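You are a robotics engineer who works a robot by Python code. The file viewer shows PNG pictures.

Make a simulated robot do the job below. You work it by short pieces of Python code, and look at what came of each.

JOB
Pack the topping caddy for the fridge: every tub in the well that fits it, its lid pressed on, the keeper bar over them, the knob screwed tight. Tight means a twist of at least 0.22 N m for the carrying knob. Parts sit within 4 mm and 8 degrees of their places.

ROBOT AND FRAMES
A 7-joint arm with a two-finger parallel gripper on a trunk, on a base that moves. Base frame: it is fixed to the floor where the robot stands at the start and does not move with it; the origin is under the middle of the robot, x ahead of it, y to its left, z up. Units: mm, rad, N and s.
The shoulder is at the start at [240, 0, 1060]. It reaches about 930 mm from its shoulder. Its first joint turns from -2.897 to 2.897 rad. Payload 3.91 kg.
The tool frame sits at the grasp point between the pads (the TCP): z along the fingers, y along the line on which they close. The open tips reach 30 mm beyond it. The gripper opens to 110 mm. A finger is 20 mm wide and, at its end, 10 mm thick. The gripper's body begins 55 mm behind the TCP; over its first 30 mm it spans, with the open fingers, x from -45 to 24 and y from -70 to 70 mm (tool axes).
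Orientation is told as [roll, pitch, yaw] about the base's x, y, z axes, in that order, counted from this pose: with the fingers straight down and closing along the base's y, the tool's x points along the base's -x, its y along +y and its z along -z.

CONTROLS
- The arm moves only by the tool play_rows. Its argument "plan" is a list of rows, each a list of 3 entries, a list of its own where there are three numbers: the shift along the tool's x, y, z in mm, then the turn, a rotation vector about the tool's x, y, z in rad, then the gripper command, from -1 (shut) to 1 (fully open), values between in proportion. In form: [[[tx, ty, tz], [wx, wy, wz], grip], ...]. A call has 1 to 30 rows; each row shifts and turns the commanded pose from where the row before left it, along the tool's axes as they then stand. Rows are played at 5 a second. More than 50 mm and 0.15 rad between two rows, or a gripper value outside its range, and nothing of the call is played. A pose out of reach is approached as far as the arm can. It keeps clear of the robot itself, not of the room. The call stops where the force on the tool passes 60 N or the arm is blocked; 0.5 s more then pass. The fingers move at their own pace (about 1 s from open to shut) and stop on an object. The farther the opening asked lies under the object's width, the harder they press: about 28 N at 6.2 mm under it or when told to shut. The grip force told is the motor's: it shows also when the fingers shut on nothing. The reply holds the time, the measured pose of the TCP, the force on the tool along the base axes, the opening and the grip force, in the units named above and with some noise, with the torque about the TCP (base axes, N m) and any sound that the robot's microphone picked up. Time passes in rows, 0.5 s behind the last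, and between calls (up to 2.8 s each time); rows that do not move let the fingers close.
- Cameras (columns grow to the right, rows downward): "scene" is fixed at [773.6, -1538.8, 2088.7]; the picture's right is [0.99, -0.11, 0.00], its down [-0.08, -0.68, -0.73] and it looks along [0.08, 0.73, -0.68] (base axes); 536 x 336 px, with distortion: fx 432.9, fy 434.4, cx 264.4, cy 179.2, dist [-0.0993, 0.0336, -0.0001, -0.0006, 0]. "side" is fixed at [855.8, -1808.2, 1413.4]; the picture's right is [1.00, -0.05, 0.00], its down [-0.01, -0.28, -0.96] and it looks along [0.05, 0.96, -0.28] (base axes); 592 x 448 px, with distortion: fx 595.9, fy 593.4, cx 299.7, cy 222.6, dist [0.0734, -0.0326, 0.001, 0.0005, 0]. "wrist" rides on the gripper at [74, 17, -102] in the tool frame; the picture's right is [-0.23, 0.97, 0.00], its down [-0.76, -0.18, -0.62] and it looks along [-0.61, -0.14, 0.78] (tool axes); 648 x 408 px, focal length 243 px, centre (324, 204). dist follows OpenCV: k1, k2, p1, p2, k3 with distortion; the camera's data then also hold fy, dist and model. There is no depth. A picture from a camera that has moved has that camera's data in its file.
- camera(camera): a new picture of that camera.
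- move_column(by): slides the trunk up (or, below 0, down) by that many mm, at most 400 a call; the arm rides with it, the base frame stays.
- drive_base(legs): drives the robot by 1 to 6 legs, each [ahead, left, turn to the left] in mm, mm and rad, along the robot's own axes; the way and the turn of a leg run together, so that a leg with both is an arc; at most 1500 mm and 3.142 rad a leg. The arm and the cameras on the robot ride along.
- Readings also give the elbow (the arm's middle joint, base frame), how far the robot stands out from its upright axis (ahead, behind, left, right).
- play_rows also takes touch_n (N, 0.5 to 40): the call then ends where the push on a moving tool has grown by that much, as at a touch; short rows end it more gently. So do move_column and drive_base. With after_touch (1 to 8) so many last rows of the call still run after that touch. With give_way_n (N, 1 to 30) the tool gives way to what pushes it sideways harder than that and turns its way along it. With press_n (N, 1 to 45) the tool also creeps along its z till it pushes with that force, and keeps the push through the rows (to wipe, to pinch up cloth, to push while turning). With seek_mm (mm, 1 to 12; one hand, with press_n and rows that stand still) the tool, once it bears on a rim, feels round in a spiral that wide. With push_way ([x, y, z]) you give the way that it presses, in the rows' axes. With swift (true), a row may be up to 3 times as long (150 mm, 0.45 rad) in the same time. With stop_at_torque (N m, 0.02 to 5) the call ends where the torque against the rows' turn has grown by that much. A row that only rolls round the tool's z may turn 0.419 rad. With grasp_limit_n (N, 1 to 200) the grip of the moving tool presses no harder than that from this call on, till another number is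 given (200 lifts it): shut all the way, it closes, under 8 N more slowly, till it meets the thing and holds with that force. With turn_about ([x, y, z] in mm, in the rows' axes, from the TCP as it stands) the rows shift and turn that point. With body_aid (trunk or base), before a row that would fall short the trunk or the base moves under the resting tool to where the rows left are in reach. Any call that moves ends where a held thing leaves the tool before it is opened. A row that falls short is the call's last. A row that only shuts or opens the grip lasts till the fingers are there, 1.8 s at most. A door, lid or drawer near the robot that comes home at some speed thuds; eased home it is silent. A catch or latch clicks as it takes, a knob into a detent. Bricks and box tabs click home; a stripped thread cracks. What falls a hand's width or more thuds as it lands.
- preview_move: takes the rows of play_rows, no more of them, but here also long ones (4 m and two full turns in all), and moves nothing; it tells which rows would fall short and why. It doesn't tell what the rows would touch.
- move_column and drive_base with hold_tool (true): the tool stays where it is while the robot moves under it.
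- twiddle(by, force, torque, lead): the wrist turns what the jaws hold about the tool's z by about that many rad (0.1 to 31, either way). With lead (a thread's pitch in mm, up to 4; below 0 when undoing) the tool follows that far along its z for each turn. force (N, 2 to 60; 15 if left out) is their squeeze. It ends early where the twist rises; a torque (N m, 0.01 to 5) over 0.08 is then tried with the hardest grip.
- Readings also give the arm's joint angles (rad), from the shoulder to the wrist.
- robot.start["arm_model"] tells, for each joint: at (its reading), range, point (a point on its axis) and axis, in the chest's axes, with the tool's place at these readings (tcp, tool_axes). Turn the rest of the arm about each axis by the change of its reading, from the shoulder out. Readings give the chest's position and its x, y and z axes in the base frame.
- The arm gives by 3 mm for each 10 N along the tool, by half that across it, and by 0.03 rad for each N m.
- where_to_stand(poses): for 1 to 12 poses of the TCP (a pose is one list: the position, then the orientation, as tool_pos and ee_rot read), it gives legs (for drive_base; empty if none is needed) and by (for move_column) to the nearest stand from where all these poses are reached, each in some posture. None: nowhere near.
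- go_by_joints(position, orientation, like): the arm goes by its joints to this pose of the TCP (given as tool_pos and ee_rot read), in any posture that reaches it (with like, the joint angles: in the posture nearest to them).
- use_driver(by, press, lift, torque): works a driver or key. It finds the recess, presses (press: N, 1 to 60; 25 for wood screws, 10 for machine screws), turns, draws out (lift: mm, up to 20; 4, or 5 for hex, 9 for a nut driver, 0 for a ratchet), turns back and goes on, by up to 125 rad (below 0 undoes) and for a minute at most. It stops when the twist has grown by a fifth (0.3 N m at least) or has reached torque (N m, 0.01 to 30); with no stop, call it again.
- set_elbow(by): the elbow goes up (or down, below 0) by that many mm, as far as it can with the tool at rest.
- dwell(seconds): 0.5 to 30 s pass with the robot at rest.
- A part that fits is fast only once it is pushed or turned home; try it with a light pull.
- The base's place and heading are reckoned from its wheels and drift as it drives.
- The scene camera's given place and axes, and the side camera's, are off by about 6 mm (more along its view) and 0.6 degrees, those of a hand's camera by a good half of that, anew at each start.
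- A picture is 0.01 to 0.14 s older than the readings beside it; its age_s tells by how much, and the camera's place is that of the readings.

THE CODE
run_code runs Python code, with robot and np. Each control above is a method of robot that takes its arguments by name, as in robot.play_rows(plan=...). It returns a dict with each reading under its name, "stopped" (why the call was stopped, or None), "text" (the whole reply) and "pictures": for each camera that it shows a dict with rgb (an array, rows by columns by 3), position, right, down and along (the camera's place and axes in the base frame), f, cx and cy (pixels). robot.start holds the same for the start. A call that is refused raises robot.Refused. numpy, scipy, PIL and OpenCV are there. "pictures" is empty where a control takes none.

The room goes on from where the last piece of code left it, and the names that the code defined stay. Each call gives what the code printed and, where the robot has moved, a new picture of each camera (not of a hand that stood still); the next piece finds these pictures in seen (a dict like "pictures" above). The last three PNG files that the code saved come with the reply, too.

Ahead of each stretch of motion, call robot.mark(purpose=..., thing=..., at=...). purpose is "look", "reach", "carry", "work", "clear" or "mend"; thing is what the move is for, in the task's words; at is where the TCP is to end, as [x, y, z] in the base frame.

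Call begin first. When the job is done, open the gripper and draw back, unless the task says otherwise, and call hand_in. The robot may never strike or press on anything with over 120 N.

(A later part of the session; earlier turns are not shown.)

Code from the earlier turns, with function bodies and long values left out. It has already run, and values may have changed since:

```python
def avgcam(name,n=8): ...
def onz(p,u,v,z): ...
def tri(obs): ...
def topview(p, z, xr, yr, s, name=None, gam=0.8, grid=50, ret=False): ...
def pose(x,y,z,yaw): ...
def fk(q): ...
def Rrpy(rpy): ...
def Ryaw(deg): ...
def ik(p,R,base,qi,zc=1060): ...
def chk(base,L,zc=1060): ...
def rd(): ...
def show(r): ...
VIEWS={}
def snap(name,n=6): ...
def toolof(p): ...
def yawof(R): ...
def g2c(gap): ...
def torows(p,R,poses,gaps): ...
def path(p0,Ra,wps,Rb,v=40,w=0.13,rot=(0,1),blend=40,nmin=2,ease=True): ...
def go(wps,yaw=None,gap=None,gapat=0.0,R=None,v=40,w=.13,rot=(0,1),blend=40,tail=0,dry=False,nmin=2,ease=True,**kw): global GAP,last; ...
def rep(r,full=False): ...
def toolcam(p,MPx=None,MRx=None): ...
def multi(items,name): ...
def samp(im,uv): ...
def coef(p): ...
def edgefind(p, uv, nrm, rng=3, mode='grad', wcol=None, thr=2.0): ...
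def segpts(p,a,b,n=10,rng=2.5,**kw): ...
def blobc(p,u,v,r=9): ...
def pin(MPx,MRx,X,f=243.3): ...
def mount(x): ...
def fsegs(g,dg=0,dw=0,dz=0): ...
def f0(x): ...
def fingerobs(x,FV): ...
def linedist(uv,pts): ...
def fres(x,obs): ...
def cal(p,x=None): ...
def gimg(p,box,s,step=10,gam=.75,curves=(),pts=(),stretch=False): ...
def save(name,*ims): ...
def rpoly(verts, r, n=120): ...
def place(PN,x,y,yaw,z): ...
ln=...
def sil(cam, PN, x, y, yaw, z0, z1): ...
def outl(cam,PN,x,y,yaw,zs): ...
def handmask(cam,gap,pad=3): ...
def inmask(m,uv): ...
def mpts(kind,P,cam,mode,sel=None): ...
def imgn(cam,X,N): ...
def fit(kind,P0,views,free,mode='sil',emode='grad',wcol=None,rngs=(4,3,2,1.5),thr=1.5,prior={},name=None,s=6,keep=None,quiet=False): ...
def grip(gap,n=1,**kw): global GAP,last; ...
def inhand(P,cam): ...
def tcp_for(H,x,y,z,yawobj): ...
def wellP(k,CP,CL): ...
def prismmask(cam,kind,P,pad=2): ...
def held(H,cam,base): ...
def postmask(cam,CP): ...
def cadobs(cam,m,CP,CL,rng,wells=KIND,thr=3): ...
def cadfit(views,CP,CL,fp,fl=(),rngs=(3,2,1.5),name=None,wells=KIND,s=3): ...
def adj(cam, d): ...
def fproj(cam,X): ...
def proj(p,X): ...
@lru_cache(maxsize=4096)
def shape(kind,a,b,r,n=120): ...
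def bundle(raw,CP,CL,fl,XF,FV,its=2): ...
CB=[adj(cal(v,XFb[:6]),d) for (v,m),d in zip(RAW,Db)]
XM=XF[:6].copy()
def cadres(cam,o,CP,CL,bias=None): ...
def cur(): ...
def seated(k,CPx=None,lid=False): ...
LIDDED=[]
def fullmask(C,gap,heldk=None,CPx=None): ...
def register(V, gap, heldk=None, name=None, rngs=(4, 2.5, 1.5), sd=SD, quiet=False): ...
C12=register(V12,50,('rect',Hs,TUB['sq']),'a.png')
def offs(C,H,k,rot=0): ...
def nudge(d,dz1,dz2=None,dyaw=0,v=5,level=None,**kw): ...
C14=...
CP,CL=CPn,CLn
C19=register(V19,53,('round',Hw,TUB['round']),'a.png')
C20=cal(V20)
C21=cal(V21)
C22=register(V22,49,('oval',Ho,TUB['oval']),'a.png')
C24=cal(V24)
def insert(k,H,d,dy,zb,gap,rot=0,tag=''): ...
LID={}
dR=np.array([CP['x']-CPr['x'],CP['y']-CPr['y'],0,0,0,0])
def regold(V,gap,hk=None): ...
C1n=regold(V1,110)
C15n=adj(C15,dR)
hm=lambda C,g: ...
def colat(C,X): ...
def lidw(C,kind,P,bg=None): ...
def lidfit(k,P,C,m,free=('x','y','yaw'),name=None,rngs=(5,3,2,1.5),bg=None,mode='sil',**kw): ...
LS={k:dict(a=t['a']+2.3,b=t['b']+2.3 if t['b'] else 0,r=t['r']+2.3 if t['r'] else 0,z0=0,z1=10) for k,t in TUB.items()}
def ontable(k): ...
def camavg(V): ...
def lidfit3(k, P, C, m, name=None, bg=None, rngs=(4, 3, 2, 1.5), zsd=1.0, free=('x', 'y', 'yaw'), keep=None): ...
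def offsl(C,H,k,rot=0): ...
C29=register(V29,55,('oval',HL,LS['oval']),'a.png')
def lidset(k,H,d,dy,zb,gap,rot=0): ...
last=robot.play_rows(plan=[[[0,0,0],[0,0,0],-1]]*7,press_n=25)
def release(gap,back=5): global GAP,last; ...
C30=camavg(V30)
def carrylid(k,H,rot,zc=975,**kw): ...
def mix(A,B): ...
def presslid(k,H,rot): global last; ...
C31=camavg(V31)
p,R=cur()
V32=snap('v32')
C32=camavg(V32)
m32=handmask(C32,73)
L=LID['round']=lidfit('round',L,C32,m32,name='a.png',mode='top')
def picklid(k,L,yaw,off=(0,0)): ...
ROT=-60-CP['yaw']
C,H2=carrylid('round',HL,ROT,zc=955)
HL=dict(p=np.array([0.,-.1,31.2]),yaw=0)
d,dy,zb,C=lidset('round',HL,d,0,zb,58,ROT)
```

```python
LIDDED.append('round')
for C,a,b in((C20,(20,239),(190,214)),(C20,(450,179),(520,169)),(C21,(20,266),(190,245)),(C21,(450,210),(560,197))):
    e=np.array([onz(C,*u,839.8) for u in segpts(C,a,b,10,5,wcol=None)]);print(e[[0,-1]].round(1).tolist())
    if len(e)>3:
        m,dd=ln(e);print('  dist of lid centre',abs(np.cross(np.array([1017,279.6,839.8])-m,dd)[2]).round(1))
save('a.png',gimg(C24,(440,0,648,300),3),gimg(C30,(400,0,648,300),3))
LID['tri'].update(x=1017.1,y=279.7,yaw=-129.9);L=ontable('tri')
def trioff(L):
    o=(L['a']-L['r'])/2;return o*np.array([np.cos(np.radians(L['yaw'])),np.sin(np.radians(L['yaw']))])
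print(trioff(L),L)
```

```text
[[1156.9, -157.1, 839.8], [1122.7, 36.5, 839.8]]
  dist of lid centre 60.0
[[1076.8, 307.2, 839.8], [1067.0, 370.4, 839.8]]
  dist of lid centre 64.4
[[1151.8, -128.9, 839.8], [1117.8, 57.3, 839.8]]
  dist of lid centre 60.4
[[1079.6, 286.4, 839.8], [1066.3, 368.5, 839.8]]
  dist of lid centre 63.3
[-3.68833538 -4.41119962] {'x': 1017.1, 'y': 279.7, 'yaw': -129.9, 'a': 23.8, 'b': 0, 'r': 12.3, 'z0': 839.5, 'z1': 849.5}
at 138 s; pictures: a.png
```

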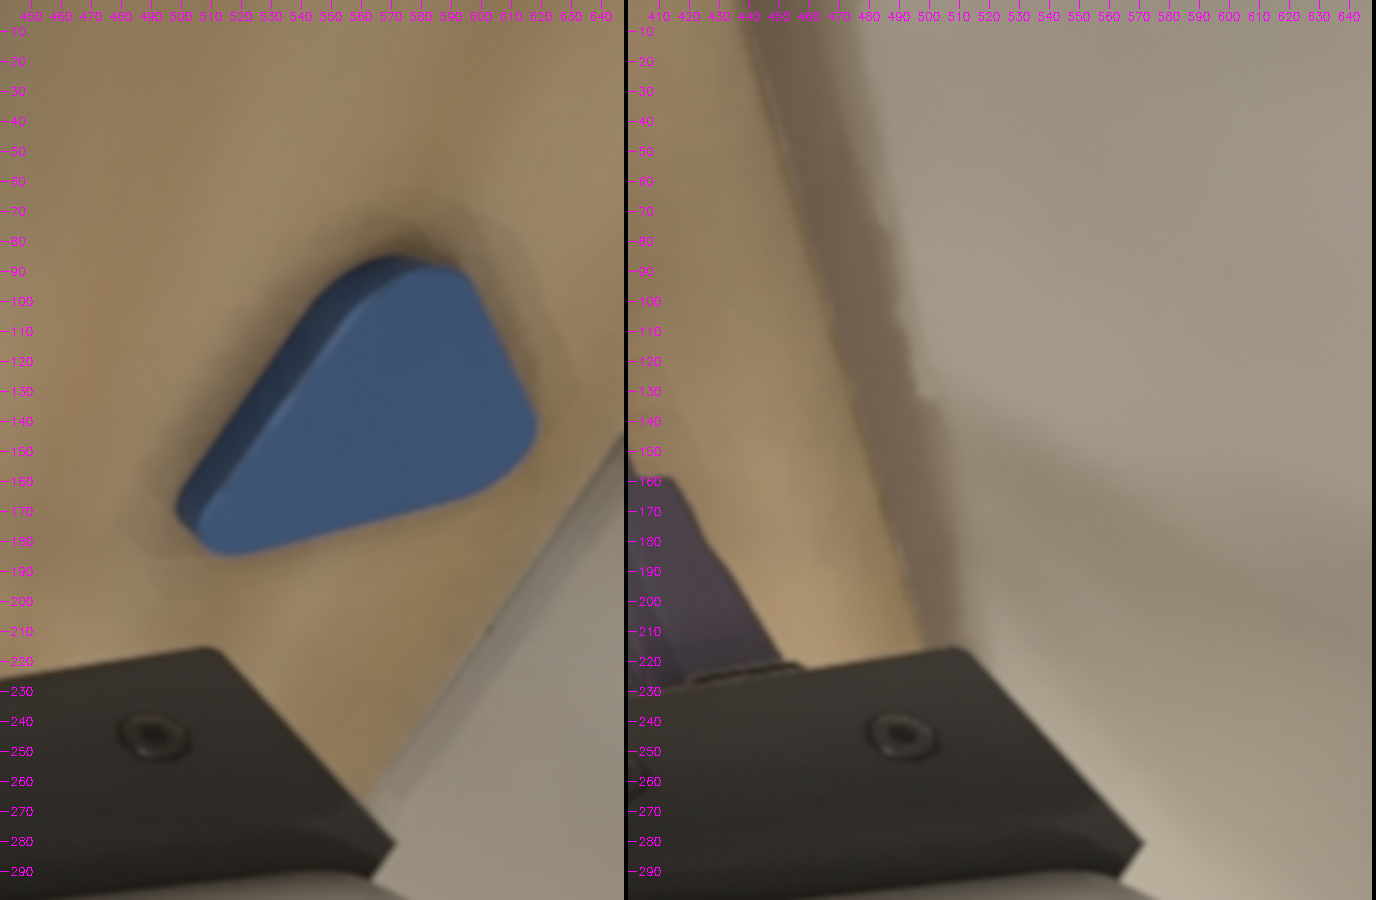

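```python
a_,b_=mount(XM)
for uv,z in(((513,215),-55),((129,274),-55)):
    dd=np.r_[(np.array(uv)-[324,204])/243.3,1]@b_;print((a_+dd*(z-a_[2])/dd[2]).round(1))
p,R=cur()
robot.mark(purpose='clear',thing='round lid',at=(p+[0,0,50]).round().tolist())
release(67,8.5)
p,R=cur();o=trioff(L);G=np.array([L['x']+o[0],L['y']+o[1],872])
robot.mark(purpose='reach',thing='triangular lid',at=G.round().tolist())
go([p+[0,0,50],[G[0]-45,G[1]-30,950],[G[0]-16,G[1]-3,903]],yaw=L['yaw']+90,gap=73,gapat=.2,v=42,rot=(.2,.85),blend=35)
V33=snap('v33');coef(V33);C33=camavg(V33);m33=handmask(C33,73)
L=LID['tri']=lidfit('tri',L,C33,m33,name='a.png',mode='top')
S1=avgcam('side',4);S2=avgcam('scene',4)
save('b.png',gimg(S1,(270,130,370,240),7),gimg(S2,(235,50,325,140),8))
```

```text
[ 22.3  55.5 -55. ]
[ 23.  -54.2 -55. ]
TCP [845.8 -77.7 915.5] rpy [  0.17  -0.21 -60.09] | read [846.6, -76.9, 915.5] F [-0.7, 0.3, -0.3] T [-0.02, 0.0, -0.03] gap 67.2 gf 0.1 stopped None
    joint angles: [1.239, 1.677, -1.461, 2.194, -1.424, 1.595, -1.114] ; elbow: [618.7, -355.4, 1103.8] ; joints allow a turn about the tool's z of: [4.189, -1.745] | chest z 1063.3
TCP [997.1 273.  900.9] rpy [ -0.34   0.1  -39.7 ] | read [996.3, 273.2, 901.5] F [0.1, -0.6, 0.0] T [0.01, -0.03, -0.01] gap 73.3 gf 0.1 stopped None
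    joint angles: [0.14, 1.684, -1.607, 1.279, -1.447, 1.574, -1.297] ; elbow: [819.6, -39.1, 1101.6] ; joints allow a turn about the tool's z of: [4.363, -1.571] | chest z 1063.5
tri {'x': 1016.4, 'y': 280.26, 'yaw': -130.26, 'a': 23.8, 'b': 0.0, 'r': 12.3, 'z0': 839.5, 'z1': 849.5} n 92 med 0.13
at 142 s; pictures: scene, wrist, side, a.png, b.png
```

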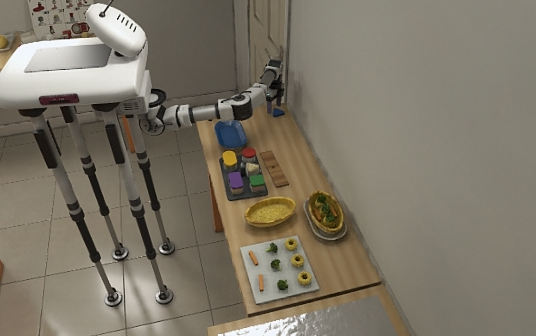

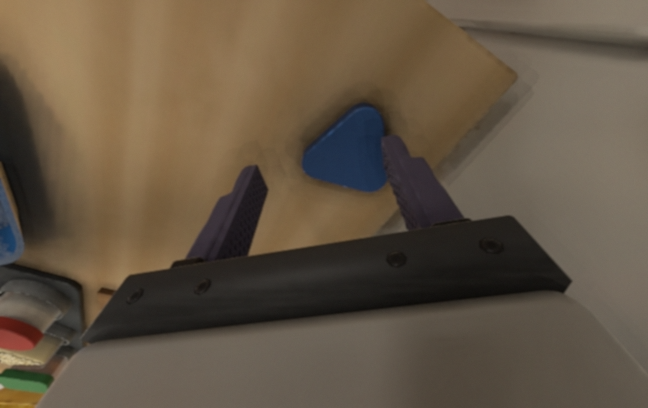

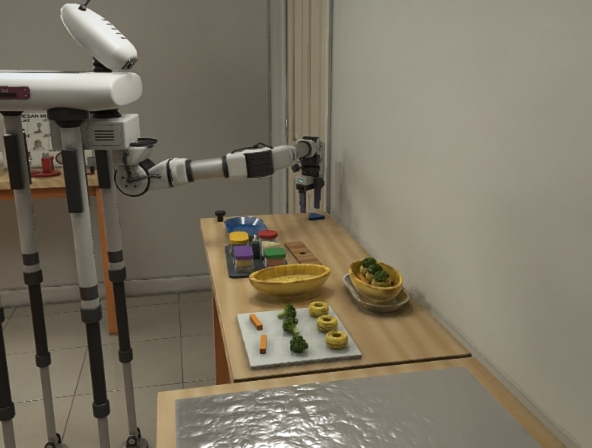

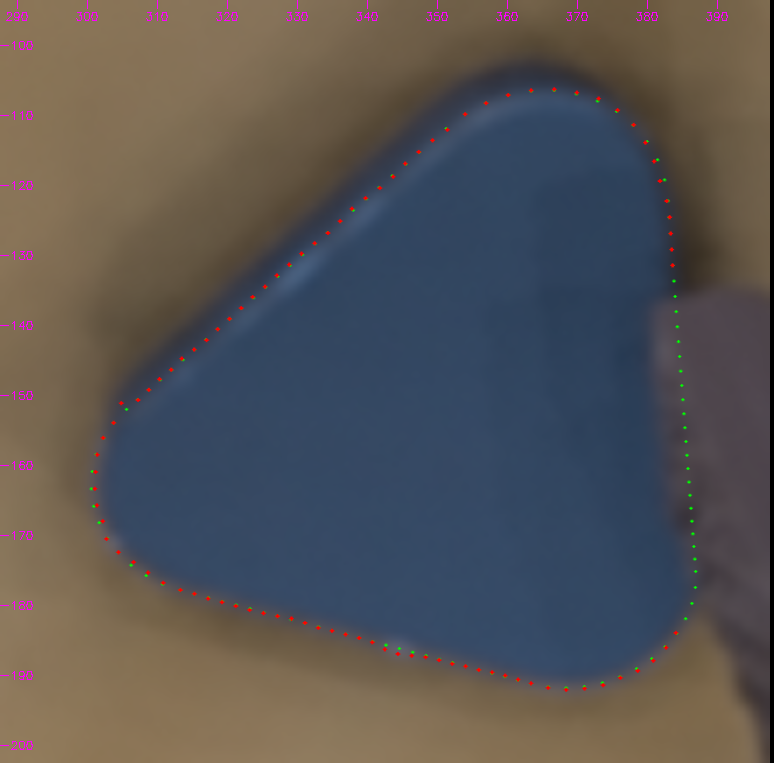

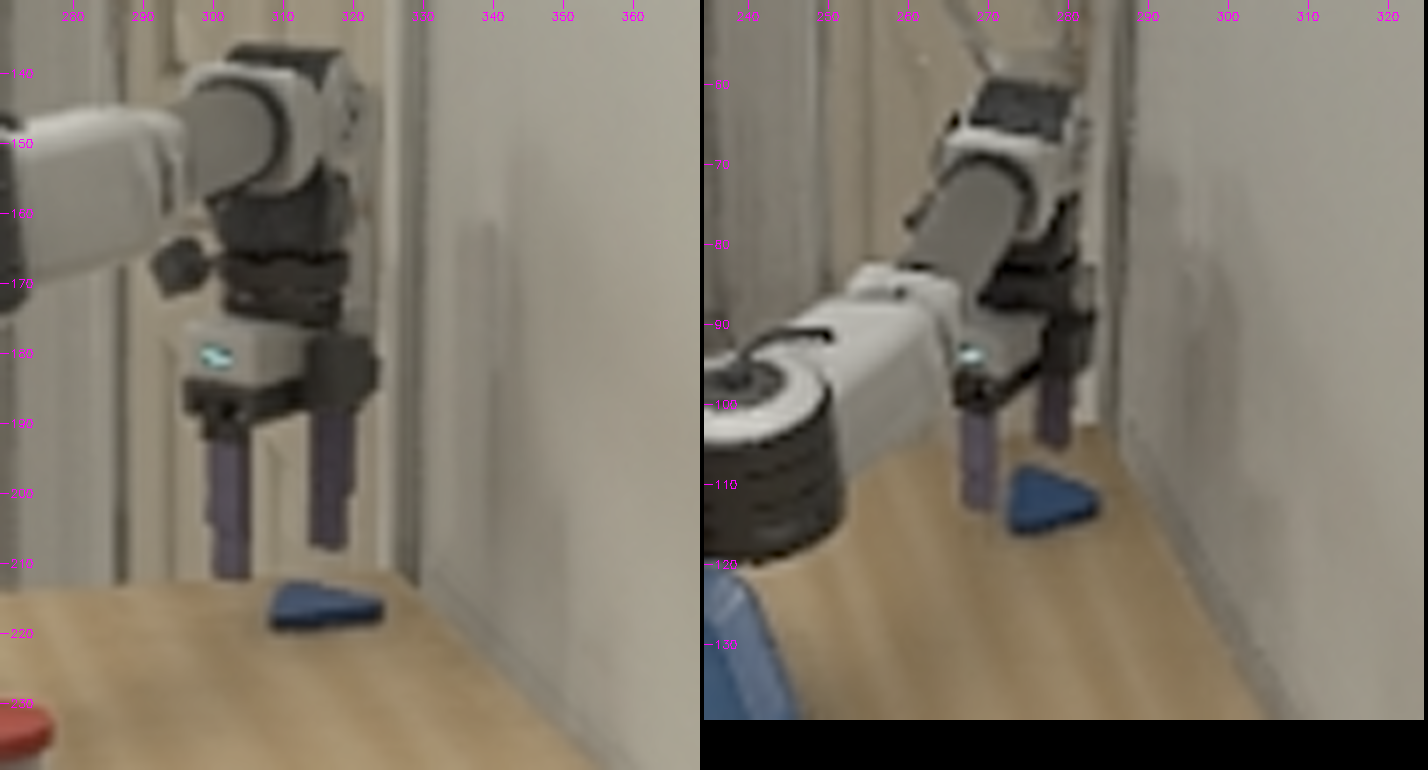

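```python
o=trioff(L);G=np.array([L['x']+o[0],L['y']+o[1],872])
go([G+[0,0,16],G],yaw=L['yaw']+90,v=8,blend=8,rot=(0,.5),touch_n=3)
if not last['stopped'] or cur()[0][2]<873.5:
    grip(0)
    V=snap('gtri');coef(V);C=camavg(V);m=handmask(C,last['finger_gap'],1);z=min(840,C['tp'][2]-30.5)
    P=lidfit('tri',dict(L,z0=z,z1=z+10),C,m,mode='top',name='c.png');HL=inhand(P,C);print(HL)
```

```text
TCP [1012.2  274.8  871.7] rpy [  0.4    0.06 -40.34] | read [1012.0, 276.3, 871.9] F [0.0, 0.6, 0.6] T [0.01, 0.0, -0.02] gap 73.3 gf 0.0 stopped None
    joint angles: [0.117, 1.644, -1.635, 1.22, -1.48, 1.527, -1.323] ; elbow: [819.6, -31.2, 1086.0] ; joints allow a turn about the tool's z of: [4.363, -1.571] | chest z 1063.5
TCP [1012.1  275.   871.6] rpy [  0.39   0.06 -40.32] | read [1011.9, 276.5, 871.8] F [0.1, 0.7, -0.3] T [0.01, -0.02, 0.02] gap 58.3 gf 27.3 stopped None
    mean force: [-0.43, -0.29, -0.1] ; joint angles: [0.117, 1.642, -1.637, 1.22, -1.48, 1.527, -1.325] ; elbow: [819.6, -31.2, 1086.0] ; joints allow a turn about the tool's z of: [4.363, -1.571] | chest z 1063.5
tri {'x': 1015.86, 'y': 280.02, 'yaw': -130.2, 'a': 23.8, 'b': 0.0, 'r': 12.3, 'z0': 840.0, 'z1': 850.0} n 87 med 0.22
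{'p': array([-0.17964387,  5.53891155, 31.7405989 ]), 'yaw': np.float64(-89.93404211581657)}
at 145 s; pictures: scene, wrist, side, c.png
```

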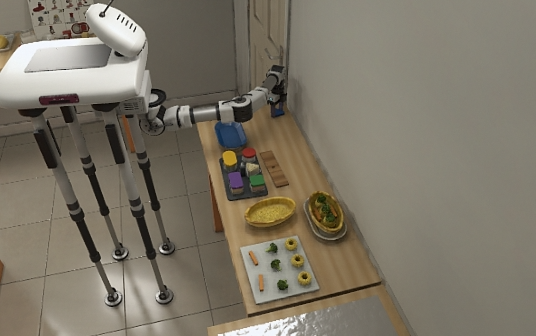

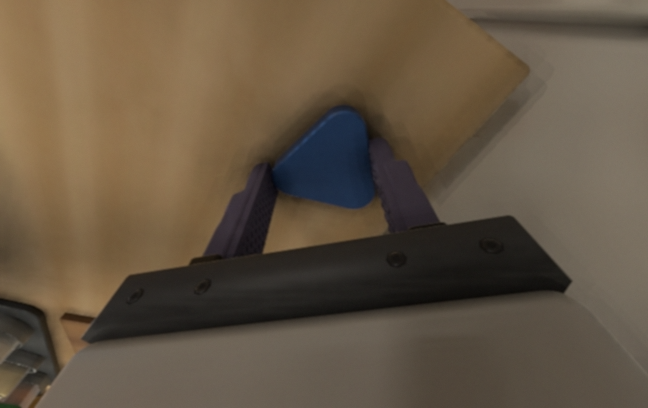

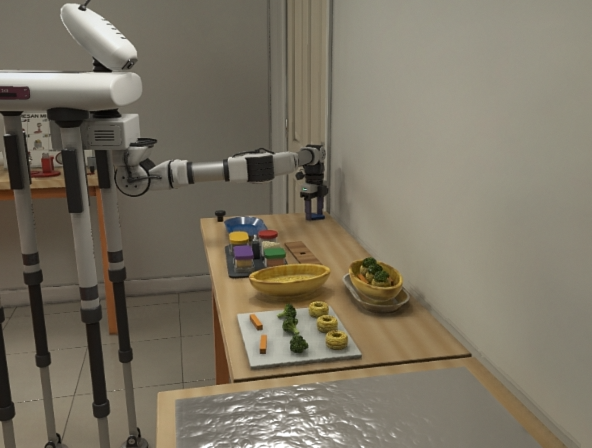

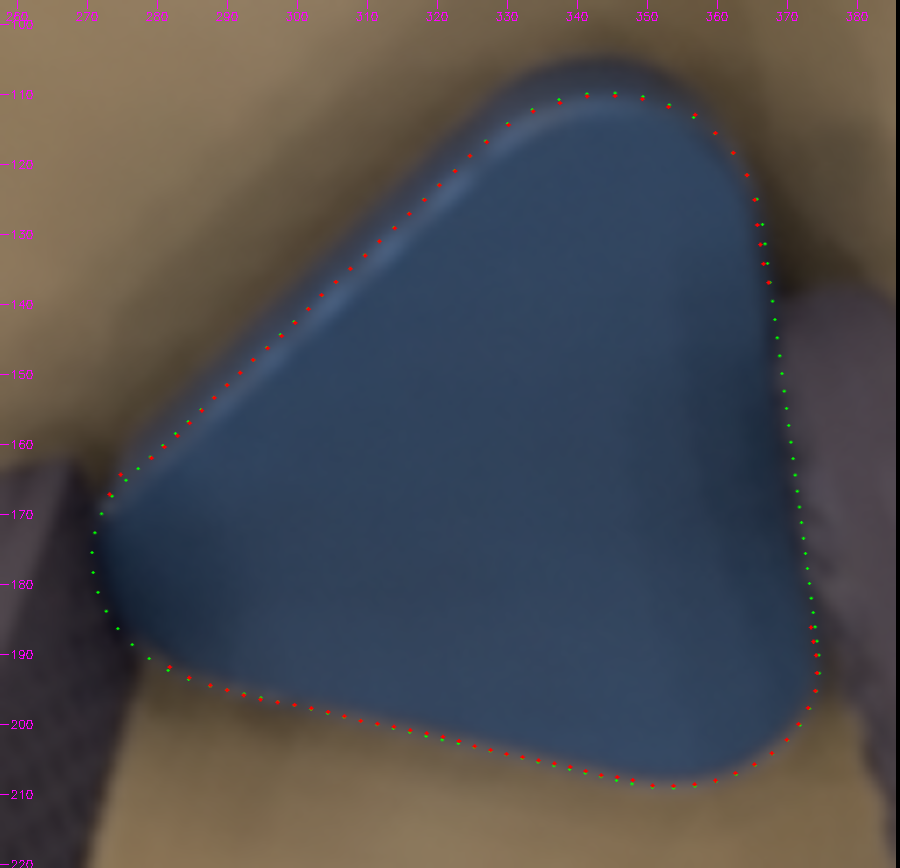

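```python
C,H2=carrylid('tri',HL,-120,zc=970);offsl(C,HL,'tri',-120);offsl(C,H2,'tri',-120);
```

```text
[ 850.68540878 -172.75400436  932.7405989 ] -23.49215876093372
TCP [ 853.4 -175.6  935.3] rpy [  0.14  -0.18 -23.76] | read [853.3, -174.7, 934.7] F [-0.3, -0.8, 1.3] T [-0.05, 0.01, -0.03] gap 58.3 gf 28.0 stopped None
    joint angles: [1.417, 1.669, -1.424, 2.082, -1.412, 1.649, -2.032] ; elbow: [557.6, -377.0, 1105.7] ; joints allow a turn about the tool's z of: [3.491, -0.873] | chest z 1064.7
register [-0.51  0.44 -0.7  -0.   -0.03 -0.08] {'tri': 27, 'sq': 6, 'round': 31, 'rect': 51, 'oval': 12} med 0.14
tri {'a': 23.8, 'b': 0.0, 'r': 12.3, 'z0': 901.1, 'z1': 911.1, 'x': 856.33, 'y': -170.61, 'yaw': -113.97} 89 0.13
{'p': array([-1.14237966,  5.46288017, 33.51579951]), 'yaw': np.float64(-90.13339610094562)}
to go [-2.41  2.41] yaw 0.35 bottom z 902.9 rpy [  0.15  -0.2  -23.84]
to go [-3.27  2.87] yaw 0.55 bottom z 901.1 rpy [  0.15  -0.2  -23.84]
at 149 s; pictures: scene, wrist, side, a.png, b.png
```

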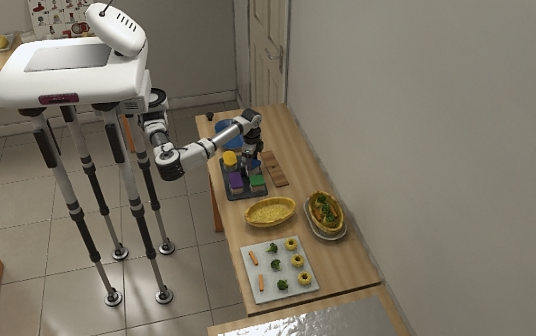

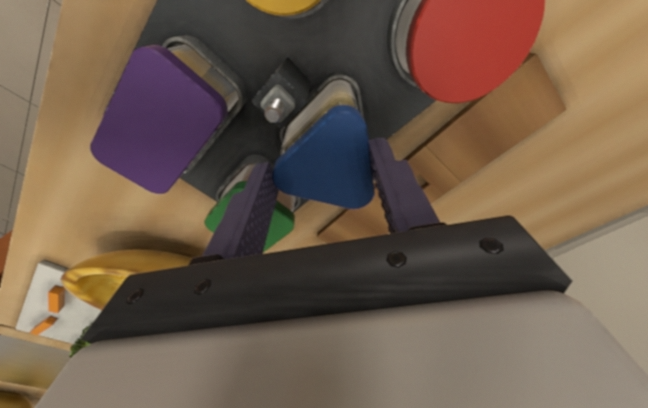

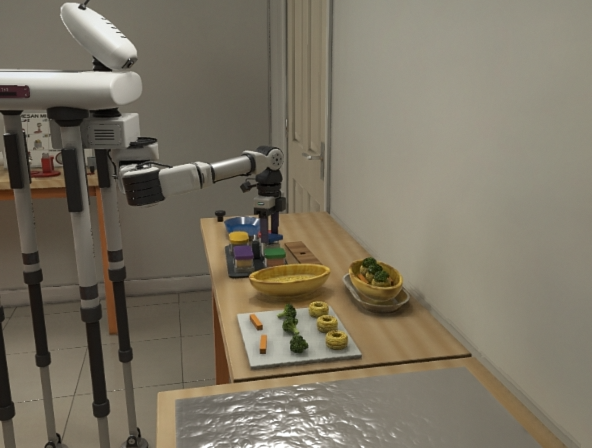

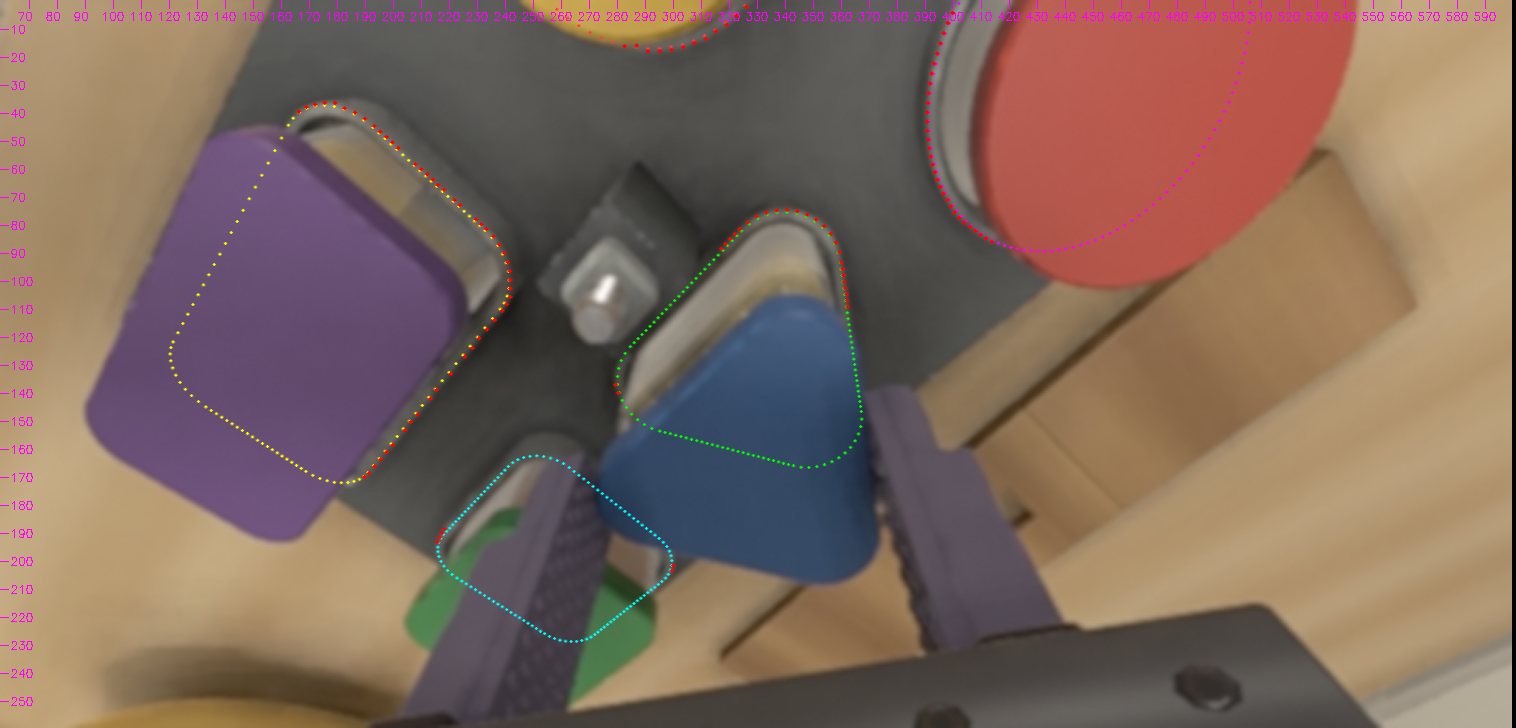

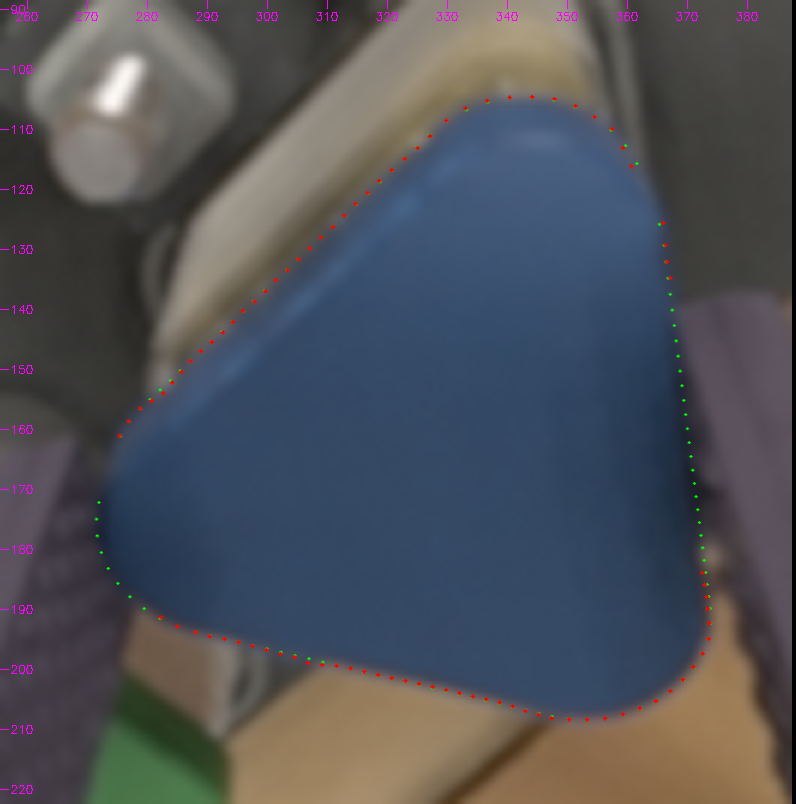

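```python
HL=dict(p=np.array([-.35,5.6,31.9]),yaw=-90.);d,dy,zb=offsl(C,HL,'tri',-120)
d,dy,zb,C=lidset('tri',HL,d,dy,zb,58,-120)
if zb<885.5 and last['stopped']: presslid('tri',HL,-120)
```

```text
to go [-2.59  2.42] yaw 0.41 bottom z 902.7 rpy [  0.15  -0.2  -23.84]
TCP [ 849.3 -172.1  924.3] rpy [  0.14  -0.06 -23.23] | read [850.7, -171.5, 925.1] F [-0.3, -0.1, 0.0] T [-0.01, -0.02, 0.04] gap 58.3 gf 27.8 stopped None
    joint angles: [1.422, 1.656, -1.442, 2.105, -1.429, 1.635, -2.026] ; elbow: [554.8, -380.4, 1101.5] ; joints allow a turn about the tool's z of: [3.84, -0.873] | chest z 1064.7
register [-0.23  0.3   0.24 -0.   -0.02 -0.11] {'tri': 19, 'sq': 9, 'round': 32, 'rect': 45, 'oval': 11} med 0.09
to go [ 1.41 -1.03] yaw -0.09 bottom z 892.7 rpy [  0.14  -0.08 -23.34]
TCP [ 849.8 -173.   916.8] rpy [ 2.100e-01 -1.000e-02 -2.335e+01] | read [848.6, -172.1, 916.9] F [0.2, 0.4, 0.6] T [0.0, 0.01, 0.0] gap 58.3 gf 28.0 stopped stopped in row 6: the force on the tool changed by as much as was asked; the commanded pose now lies on the row's line, as far along as the tool got
    joint angles: [1.422, 1.646, -1.457, 2.107, -1.445, 1.627, -2.028] ; elbow: [553.2, -379.4, 1096.9] ; joints allow a turn about the tool's z of: [4.538, -0.873] ; stopped in row 6: the force on the tool changed by as much as was asked; the commanded pose now lies on the row's line, as far along as the tool got | chest z 1064.6
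register [-0.45  0.47 -0.37 -0.03 -0.05  0.01] {'tri': 18, 'sq': 22, 'round': 35, 'rect': 53, 'oval': 12} med 0.11
to go [ 1.05 -0.34] yaw -0.09 bottom z 884.5 rpy [  0.2   -0.07 -23.34]
TCP [ 849.4 -171.5  915.8] rpy [  0.39  -0.55 -23.17] | read [849.6, -171.1, 915.8] F [1.4, -0.3, 21.4] T [0.09, -0.14, 0.04] gap 58.4 gf 27.5 stopped None
    mean force: [-0.44, 0.86, 20.22] ; joint angles: [1.426, 1.642, -1.461, 2.11, -1.456, 1.618, -2.03] ; elbow: [551.6, -379.4, 1094.7] ; joints allow a turn about the tool's z of: [5.061, -0.873] ; heard: snap | chest z 1065.5
register [-0.1  -0.91 -0.61 -0.05 -0.05 -0.15] {'tri': 20, 'sq': 20, 'round': 32, 'rect': 42, 'oval': 7} med 0.1
to go [ 0.8  -0.35] yaw -0.1 bottom z 882.9 rpy [  0.33  -0.61 -23.33]
tri {'a': 23.8, 'b': 0.0, 'r': 12.3, 'z0': 881.82, 'z1': 891.82, 'x': 853.55, 'y': -167.87, 'yaw': -112.93} 85 0.17
{'p': array([-1.71507112,  5.66814454, 33.04154856]), 'yaw': np.float64(-89.60217538096988)}
at 154 s; pictures: scene, wrist, side
```

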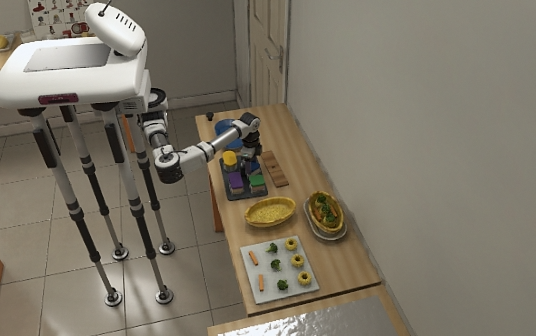

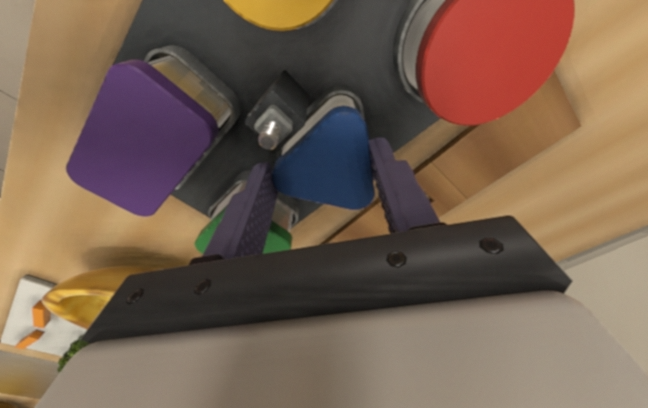

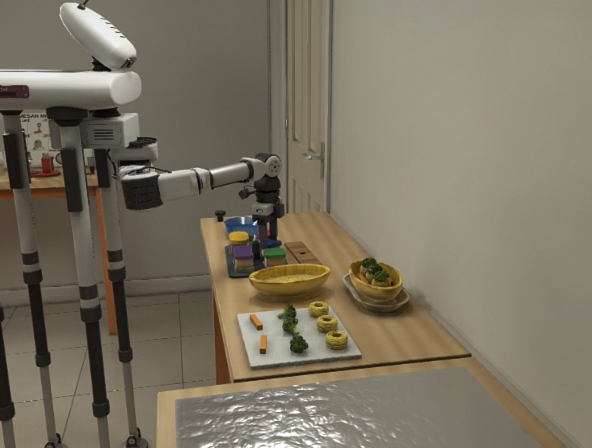

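```python
LIDDED.append('tri')
C12n=adj(C12,dR);C14n=adj(C14,dR);C8n=adj(CB[4],dR);C6n=adj(CB[2],dR)
Cpt=register(VIEWS['ptri'],58,('tri',HL,LS['tri']))
for C in (C12n,C22,C29,C31,C1n): print(onz(C,*proj(C,[951,-136,845])[0],845).round(),proj(C,[951,-136,845]).round(1))
def around(C,X,h,s,curves=(),**kw):
    uv=proj(C,X)[0];return gimg(C,(uv[0]-h,uv[1]-h,uv[0]+h,uv[1]+h),s,curves=curves,step=10,**kw)
save('a.png',*[around(C,[951,-136,845],24,8) for C in (C12n,C22,C29,C31)])
X=[CP['x'],CP['y'],900]
save('b.png',around(C12n,X,55,5),around(C14n,X,65,4),around(C19,X,45,6))
save('c.png',around(C8n,X,45,6),around(C15n,X,35,7),around(Cpt,X,40,6))
```

```text
register [-0.1  -0.91 -0.61 -0.05 -0.05 -0.15] {'tri': 20, 'sq': 21, 'round': 32, 'rect': 42, 'oval': 7} med 0.1
[ 951. -136.  845.] [[460.8 203.9]]
[ 951. -136.  845.] [[566.6 140. ]]
[ 951. -136.  845.] [[557.9 135.4]]
[ 951. -136.  845.] [[203.5 181.3]]
[ 951. -136.  845.] [[424.5 119.3]]
at 154 s; pictures: a.png, b.png, c.png
```

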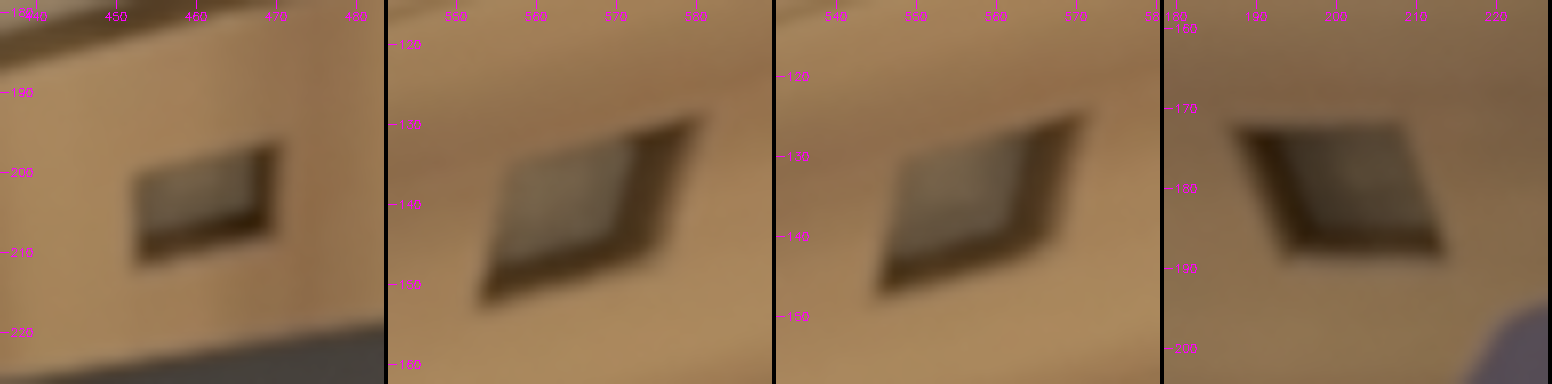

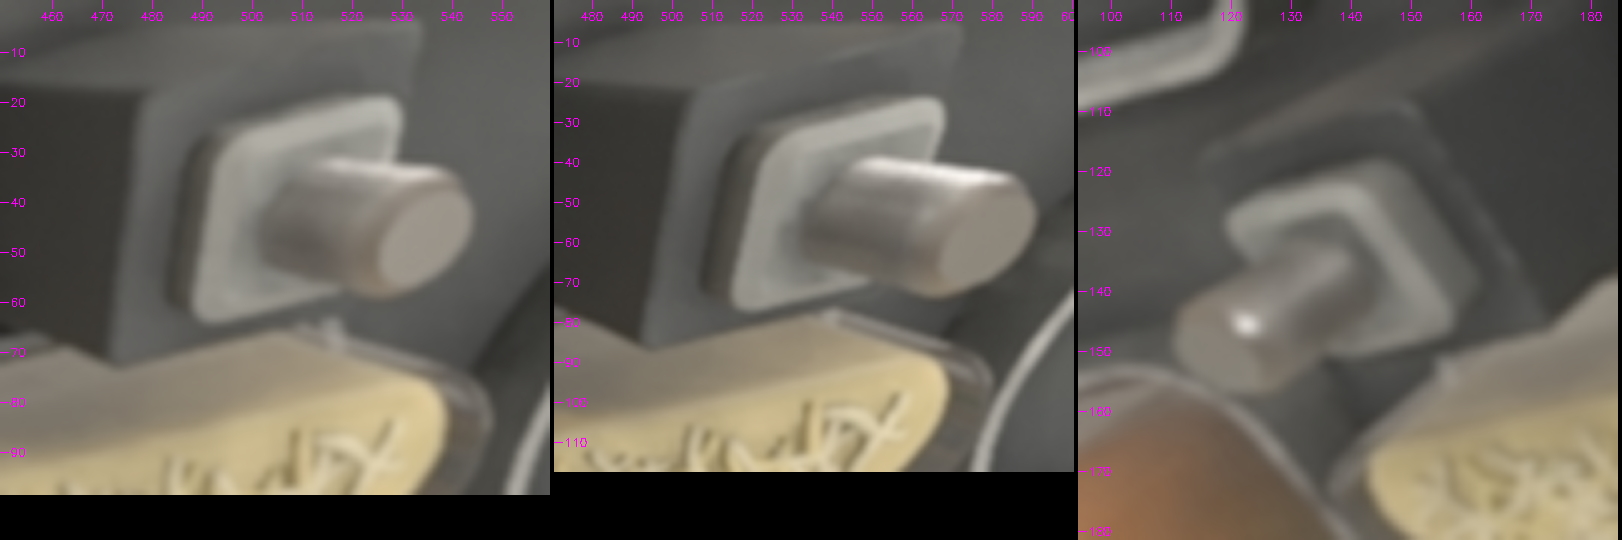

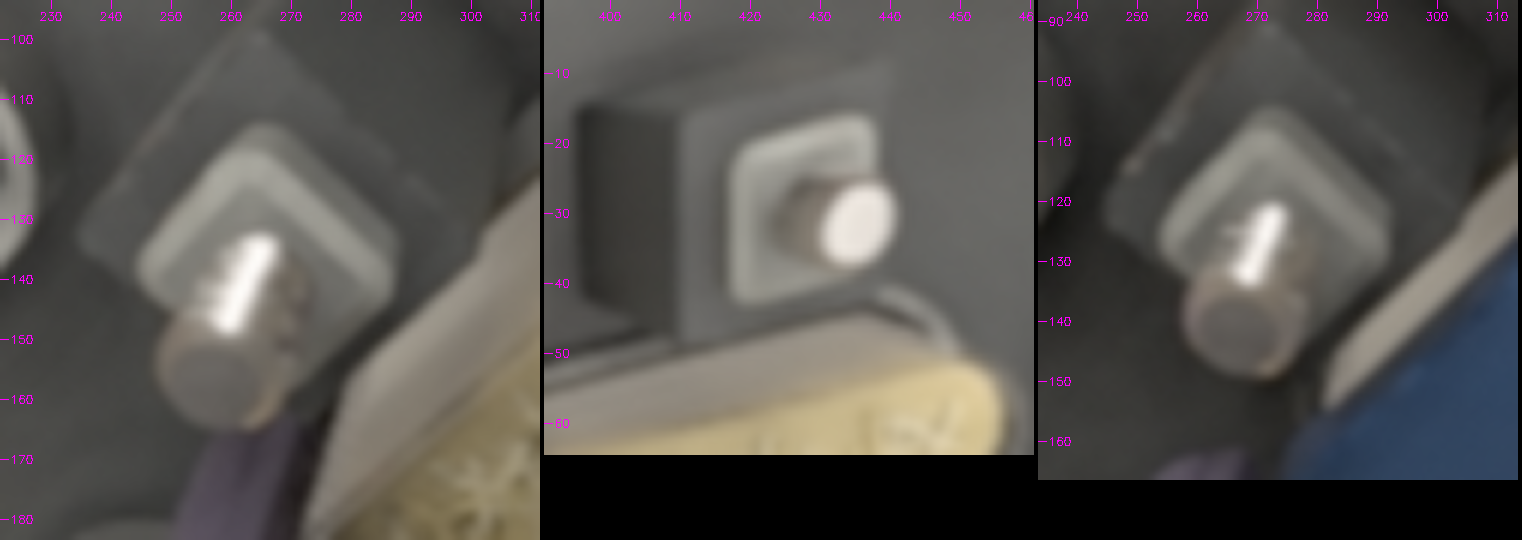

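```python
print('stud top',tri([(C12n,534.3,47.5),(C14n,579.3,59.8),(C8n,258,157.3),(C15n,435.3,31.8),(Cpt,267,142.5),(C19,117.5,150.5)]))
print('post corner',tri([(C12n,478,18),(C14n,504.5,21.5),(C8n,234,133),(C15n,409.8,15.8),(Cpt,244,121.5)]))
print('post corner2',tri([(C12n,533.5,3.5),(C14n,573,5),(C8n,264,97),(Cpt,271.5,89.5)]))
KEY=fit('rect',dict(x=CP['x'],y=CP['y'],yaw=CP['yaw'],a=7.5,b=7.5,r=1.5,z0=894,z1=899),[(C,prismmask(C,'round',dict(x=CP['x'],y=CP['y'],yaw=0,a=4.2,b=0,r=0,z0=901,z1=918),1)) for C in (C12n,C14n,C8n,C15n,Cpt,C19)],['x','y','yaw','a','b','r','z1'],mode='top',wcol=(-1,-1,-1),name='a.png',s=5,rngs=(3,2,1.5),thr=4)
HOLE=fit('rect',dict(x=951,y=-136,yaw=11.5,a=8.3,b=8.3,r=.3,z0=839.5,z1=845),[(C,None) for C in (C12n,C22,C29,C31)],['x','y','yaw','a','b','z1'],mode='top',wcol=(1,0,-.5),name='b.png',s=7,rngs=(3,2,1.5),thr=2)
topview(C1n,845.5,(880,1030),(-280,10),4,'c.png',grid=20);
```

```text
stud top (array([ 812.14561646, -172.28155339,  917.63168055]), [array([0.4, 0.1]), array([-0.8,  0. ]), array([-0.3,  0.4]), array([ 0.1, -0.3]), array([-0.2, -0.3]), array([0.6, 0.5])])
post corner (array([ 802.64209278, -184.31695825,  895.08566006]), [array([0.2, 0.2]), array([-0.5,  1. ]), array([ 0.1, -0.5]), array([-0. , -0.2]), array([-0.4,  0. ])])
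post corner2 (array([ 800.19241365, -162.8594047 ,  894.99534004]), [array([ 0.4, -0.3]), array([-0.2, -0.5]), array([0.4, 0.7]), array([-0. , -0.1])])
rect {'x': 812.15, 'y': -172.4, 'yaw': 6.71, 'a': 7.22, 'b': 7.19, 'r': 3.08, 'z0': 894.0, 'z1': 901.27} n 538 med 0.12
rect {'x': 950.01, 'y': -136.3, 'yaw': 12.46, 'a': 7.93, 'b': 7.93, 'r': 0.3, 'z0': 839.5, 'z1': 846.14} n 422 med 0.25
at 154 s; pictures: a.png, b.png, c.png
```

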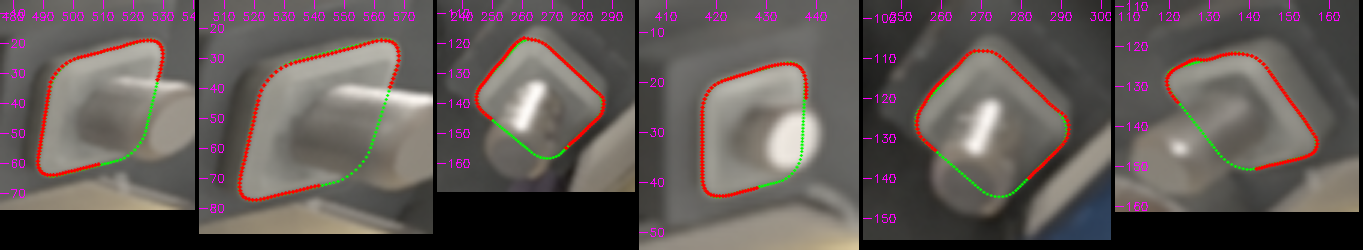

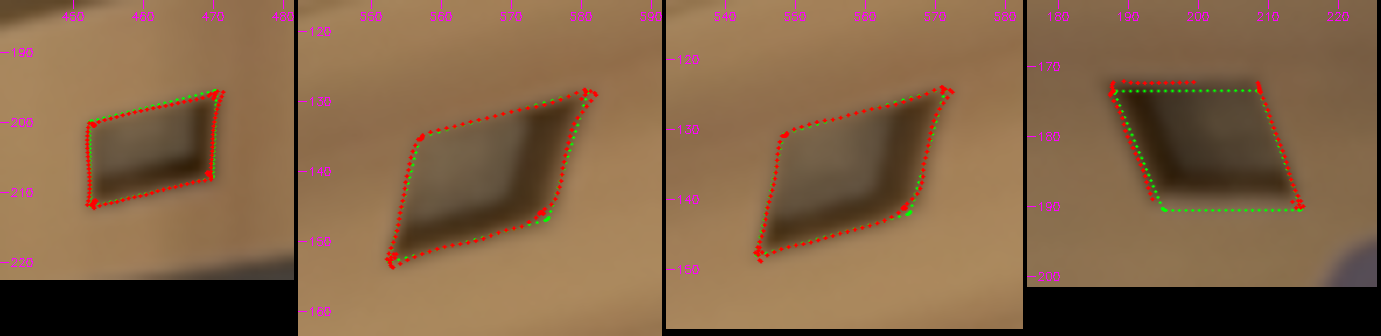

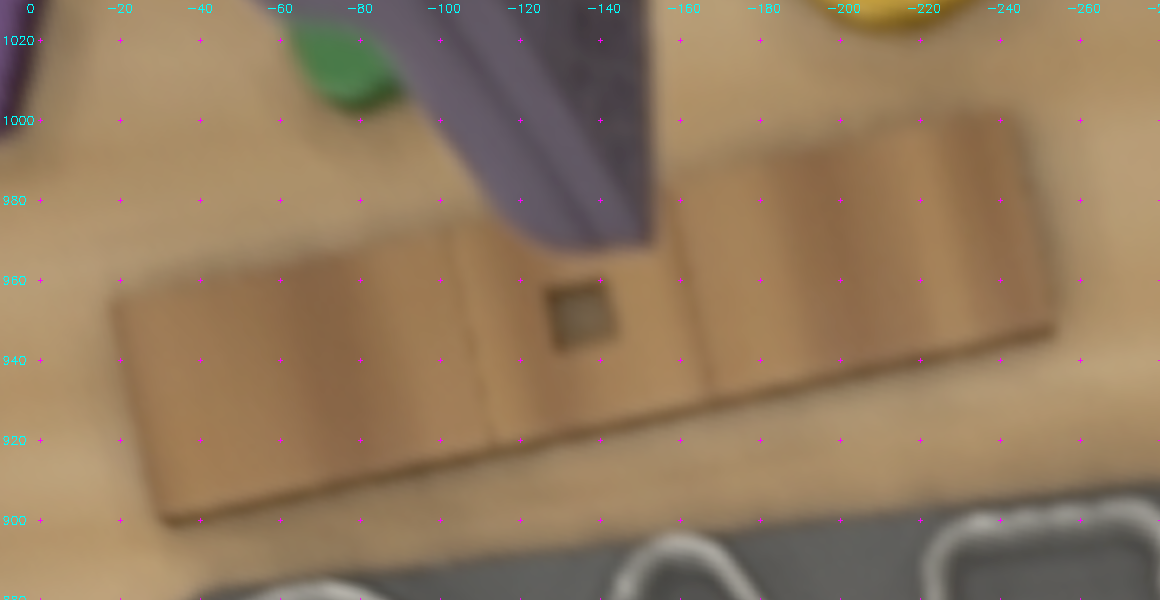

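```python
p,R=cur()
robot.mark(purpose='clear',thing='triangular lid',at=(p+[0,0,35]).round().tolist())
release(67,8)
p,R=cur()
robot.mark(purpose='reach',thing='keeper bar',at=[950,-136,871])
go([p+[0,0,48],[950,-136.3,958],[950,-136.3,903]],yaw=-77.7,gap=70,gapat=.2,v=30,w=.145,rot=(.18,.78),blend=30)
V34=snap('v34');C34=register(V34,70,None,'b.png')
Hh=fit('rect',dict(HOLE,yaw=12.3-90),[(C34,None)],['x','y','yaw','a','b'],mode='top',wcol=(1,0,-.5),name='a.png',s=12,rngs=(4,3,2,1.5),thr=2)
```

```text
TCP [ 849.7 -172.   914.3] rpy [ -0.17   0.07 -23.22] | read [850.9, -172.1, 913.3] F [-0.5, -0.4, 0.2] T [0.04, 0.02, -0.05] gap 67.4 gf 0.2 stopped None
    joint angles: [1.417, 1.648, -1.466, 2.105, -1.452, 1.625, -2.026] ; elbow: [555.5, -381.2, 1094.2] ; joints allow a turn about the tool's z of: [4.712, -0.873] | chest z 1065.0
TCP [ 950.4 -136.6  902.5] rpy [  0.28  -0.19 -77.48] | read [949.5, -136.8, 901.9] F [-0.6, 0.8, -0.1] T [-0.03, -0.01, 0.0] gap 70.3 gf 0.0 stopped None
    joint angles: [1.134, 1.714, -1.574, 1.808, -1.436, 1.532, -1.101] ; elbow: [647.1, -336.4, 1118.6] ; joints allow a turn about the tool's z of: [4.189, -1.92] | chest z 1065.1
register [-0.67  0.07  0.13  0.05  0.14 -0.18] {'tri': 18, 'round': 35, 'oval': 19} med 0.13
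rect {'x': 949.38, 'y': -136.4, 'yaw': -77.69, 'a': 7.8, 'b': 8.03, 'r': 0.3, 'z0': 839.5, 'z1': 846.14} n 120 med 0.16
at 162 s; pictures: scene, wrist, side, b.png, a.png
```

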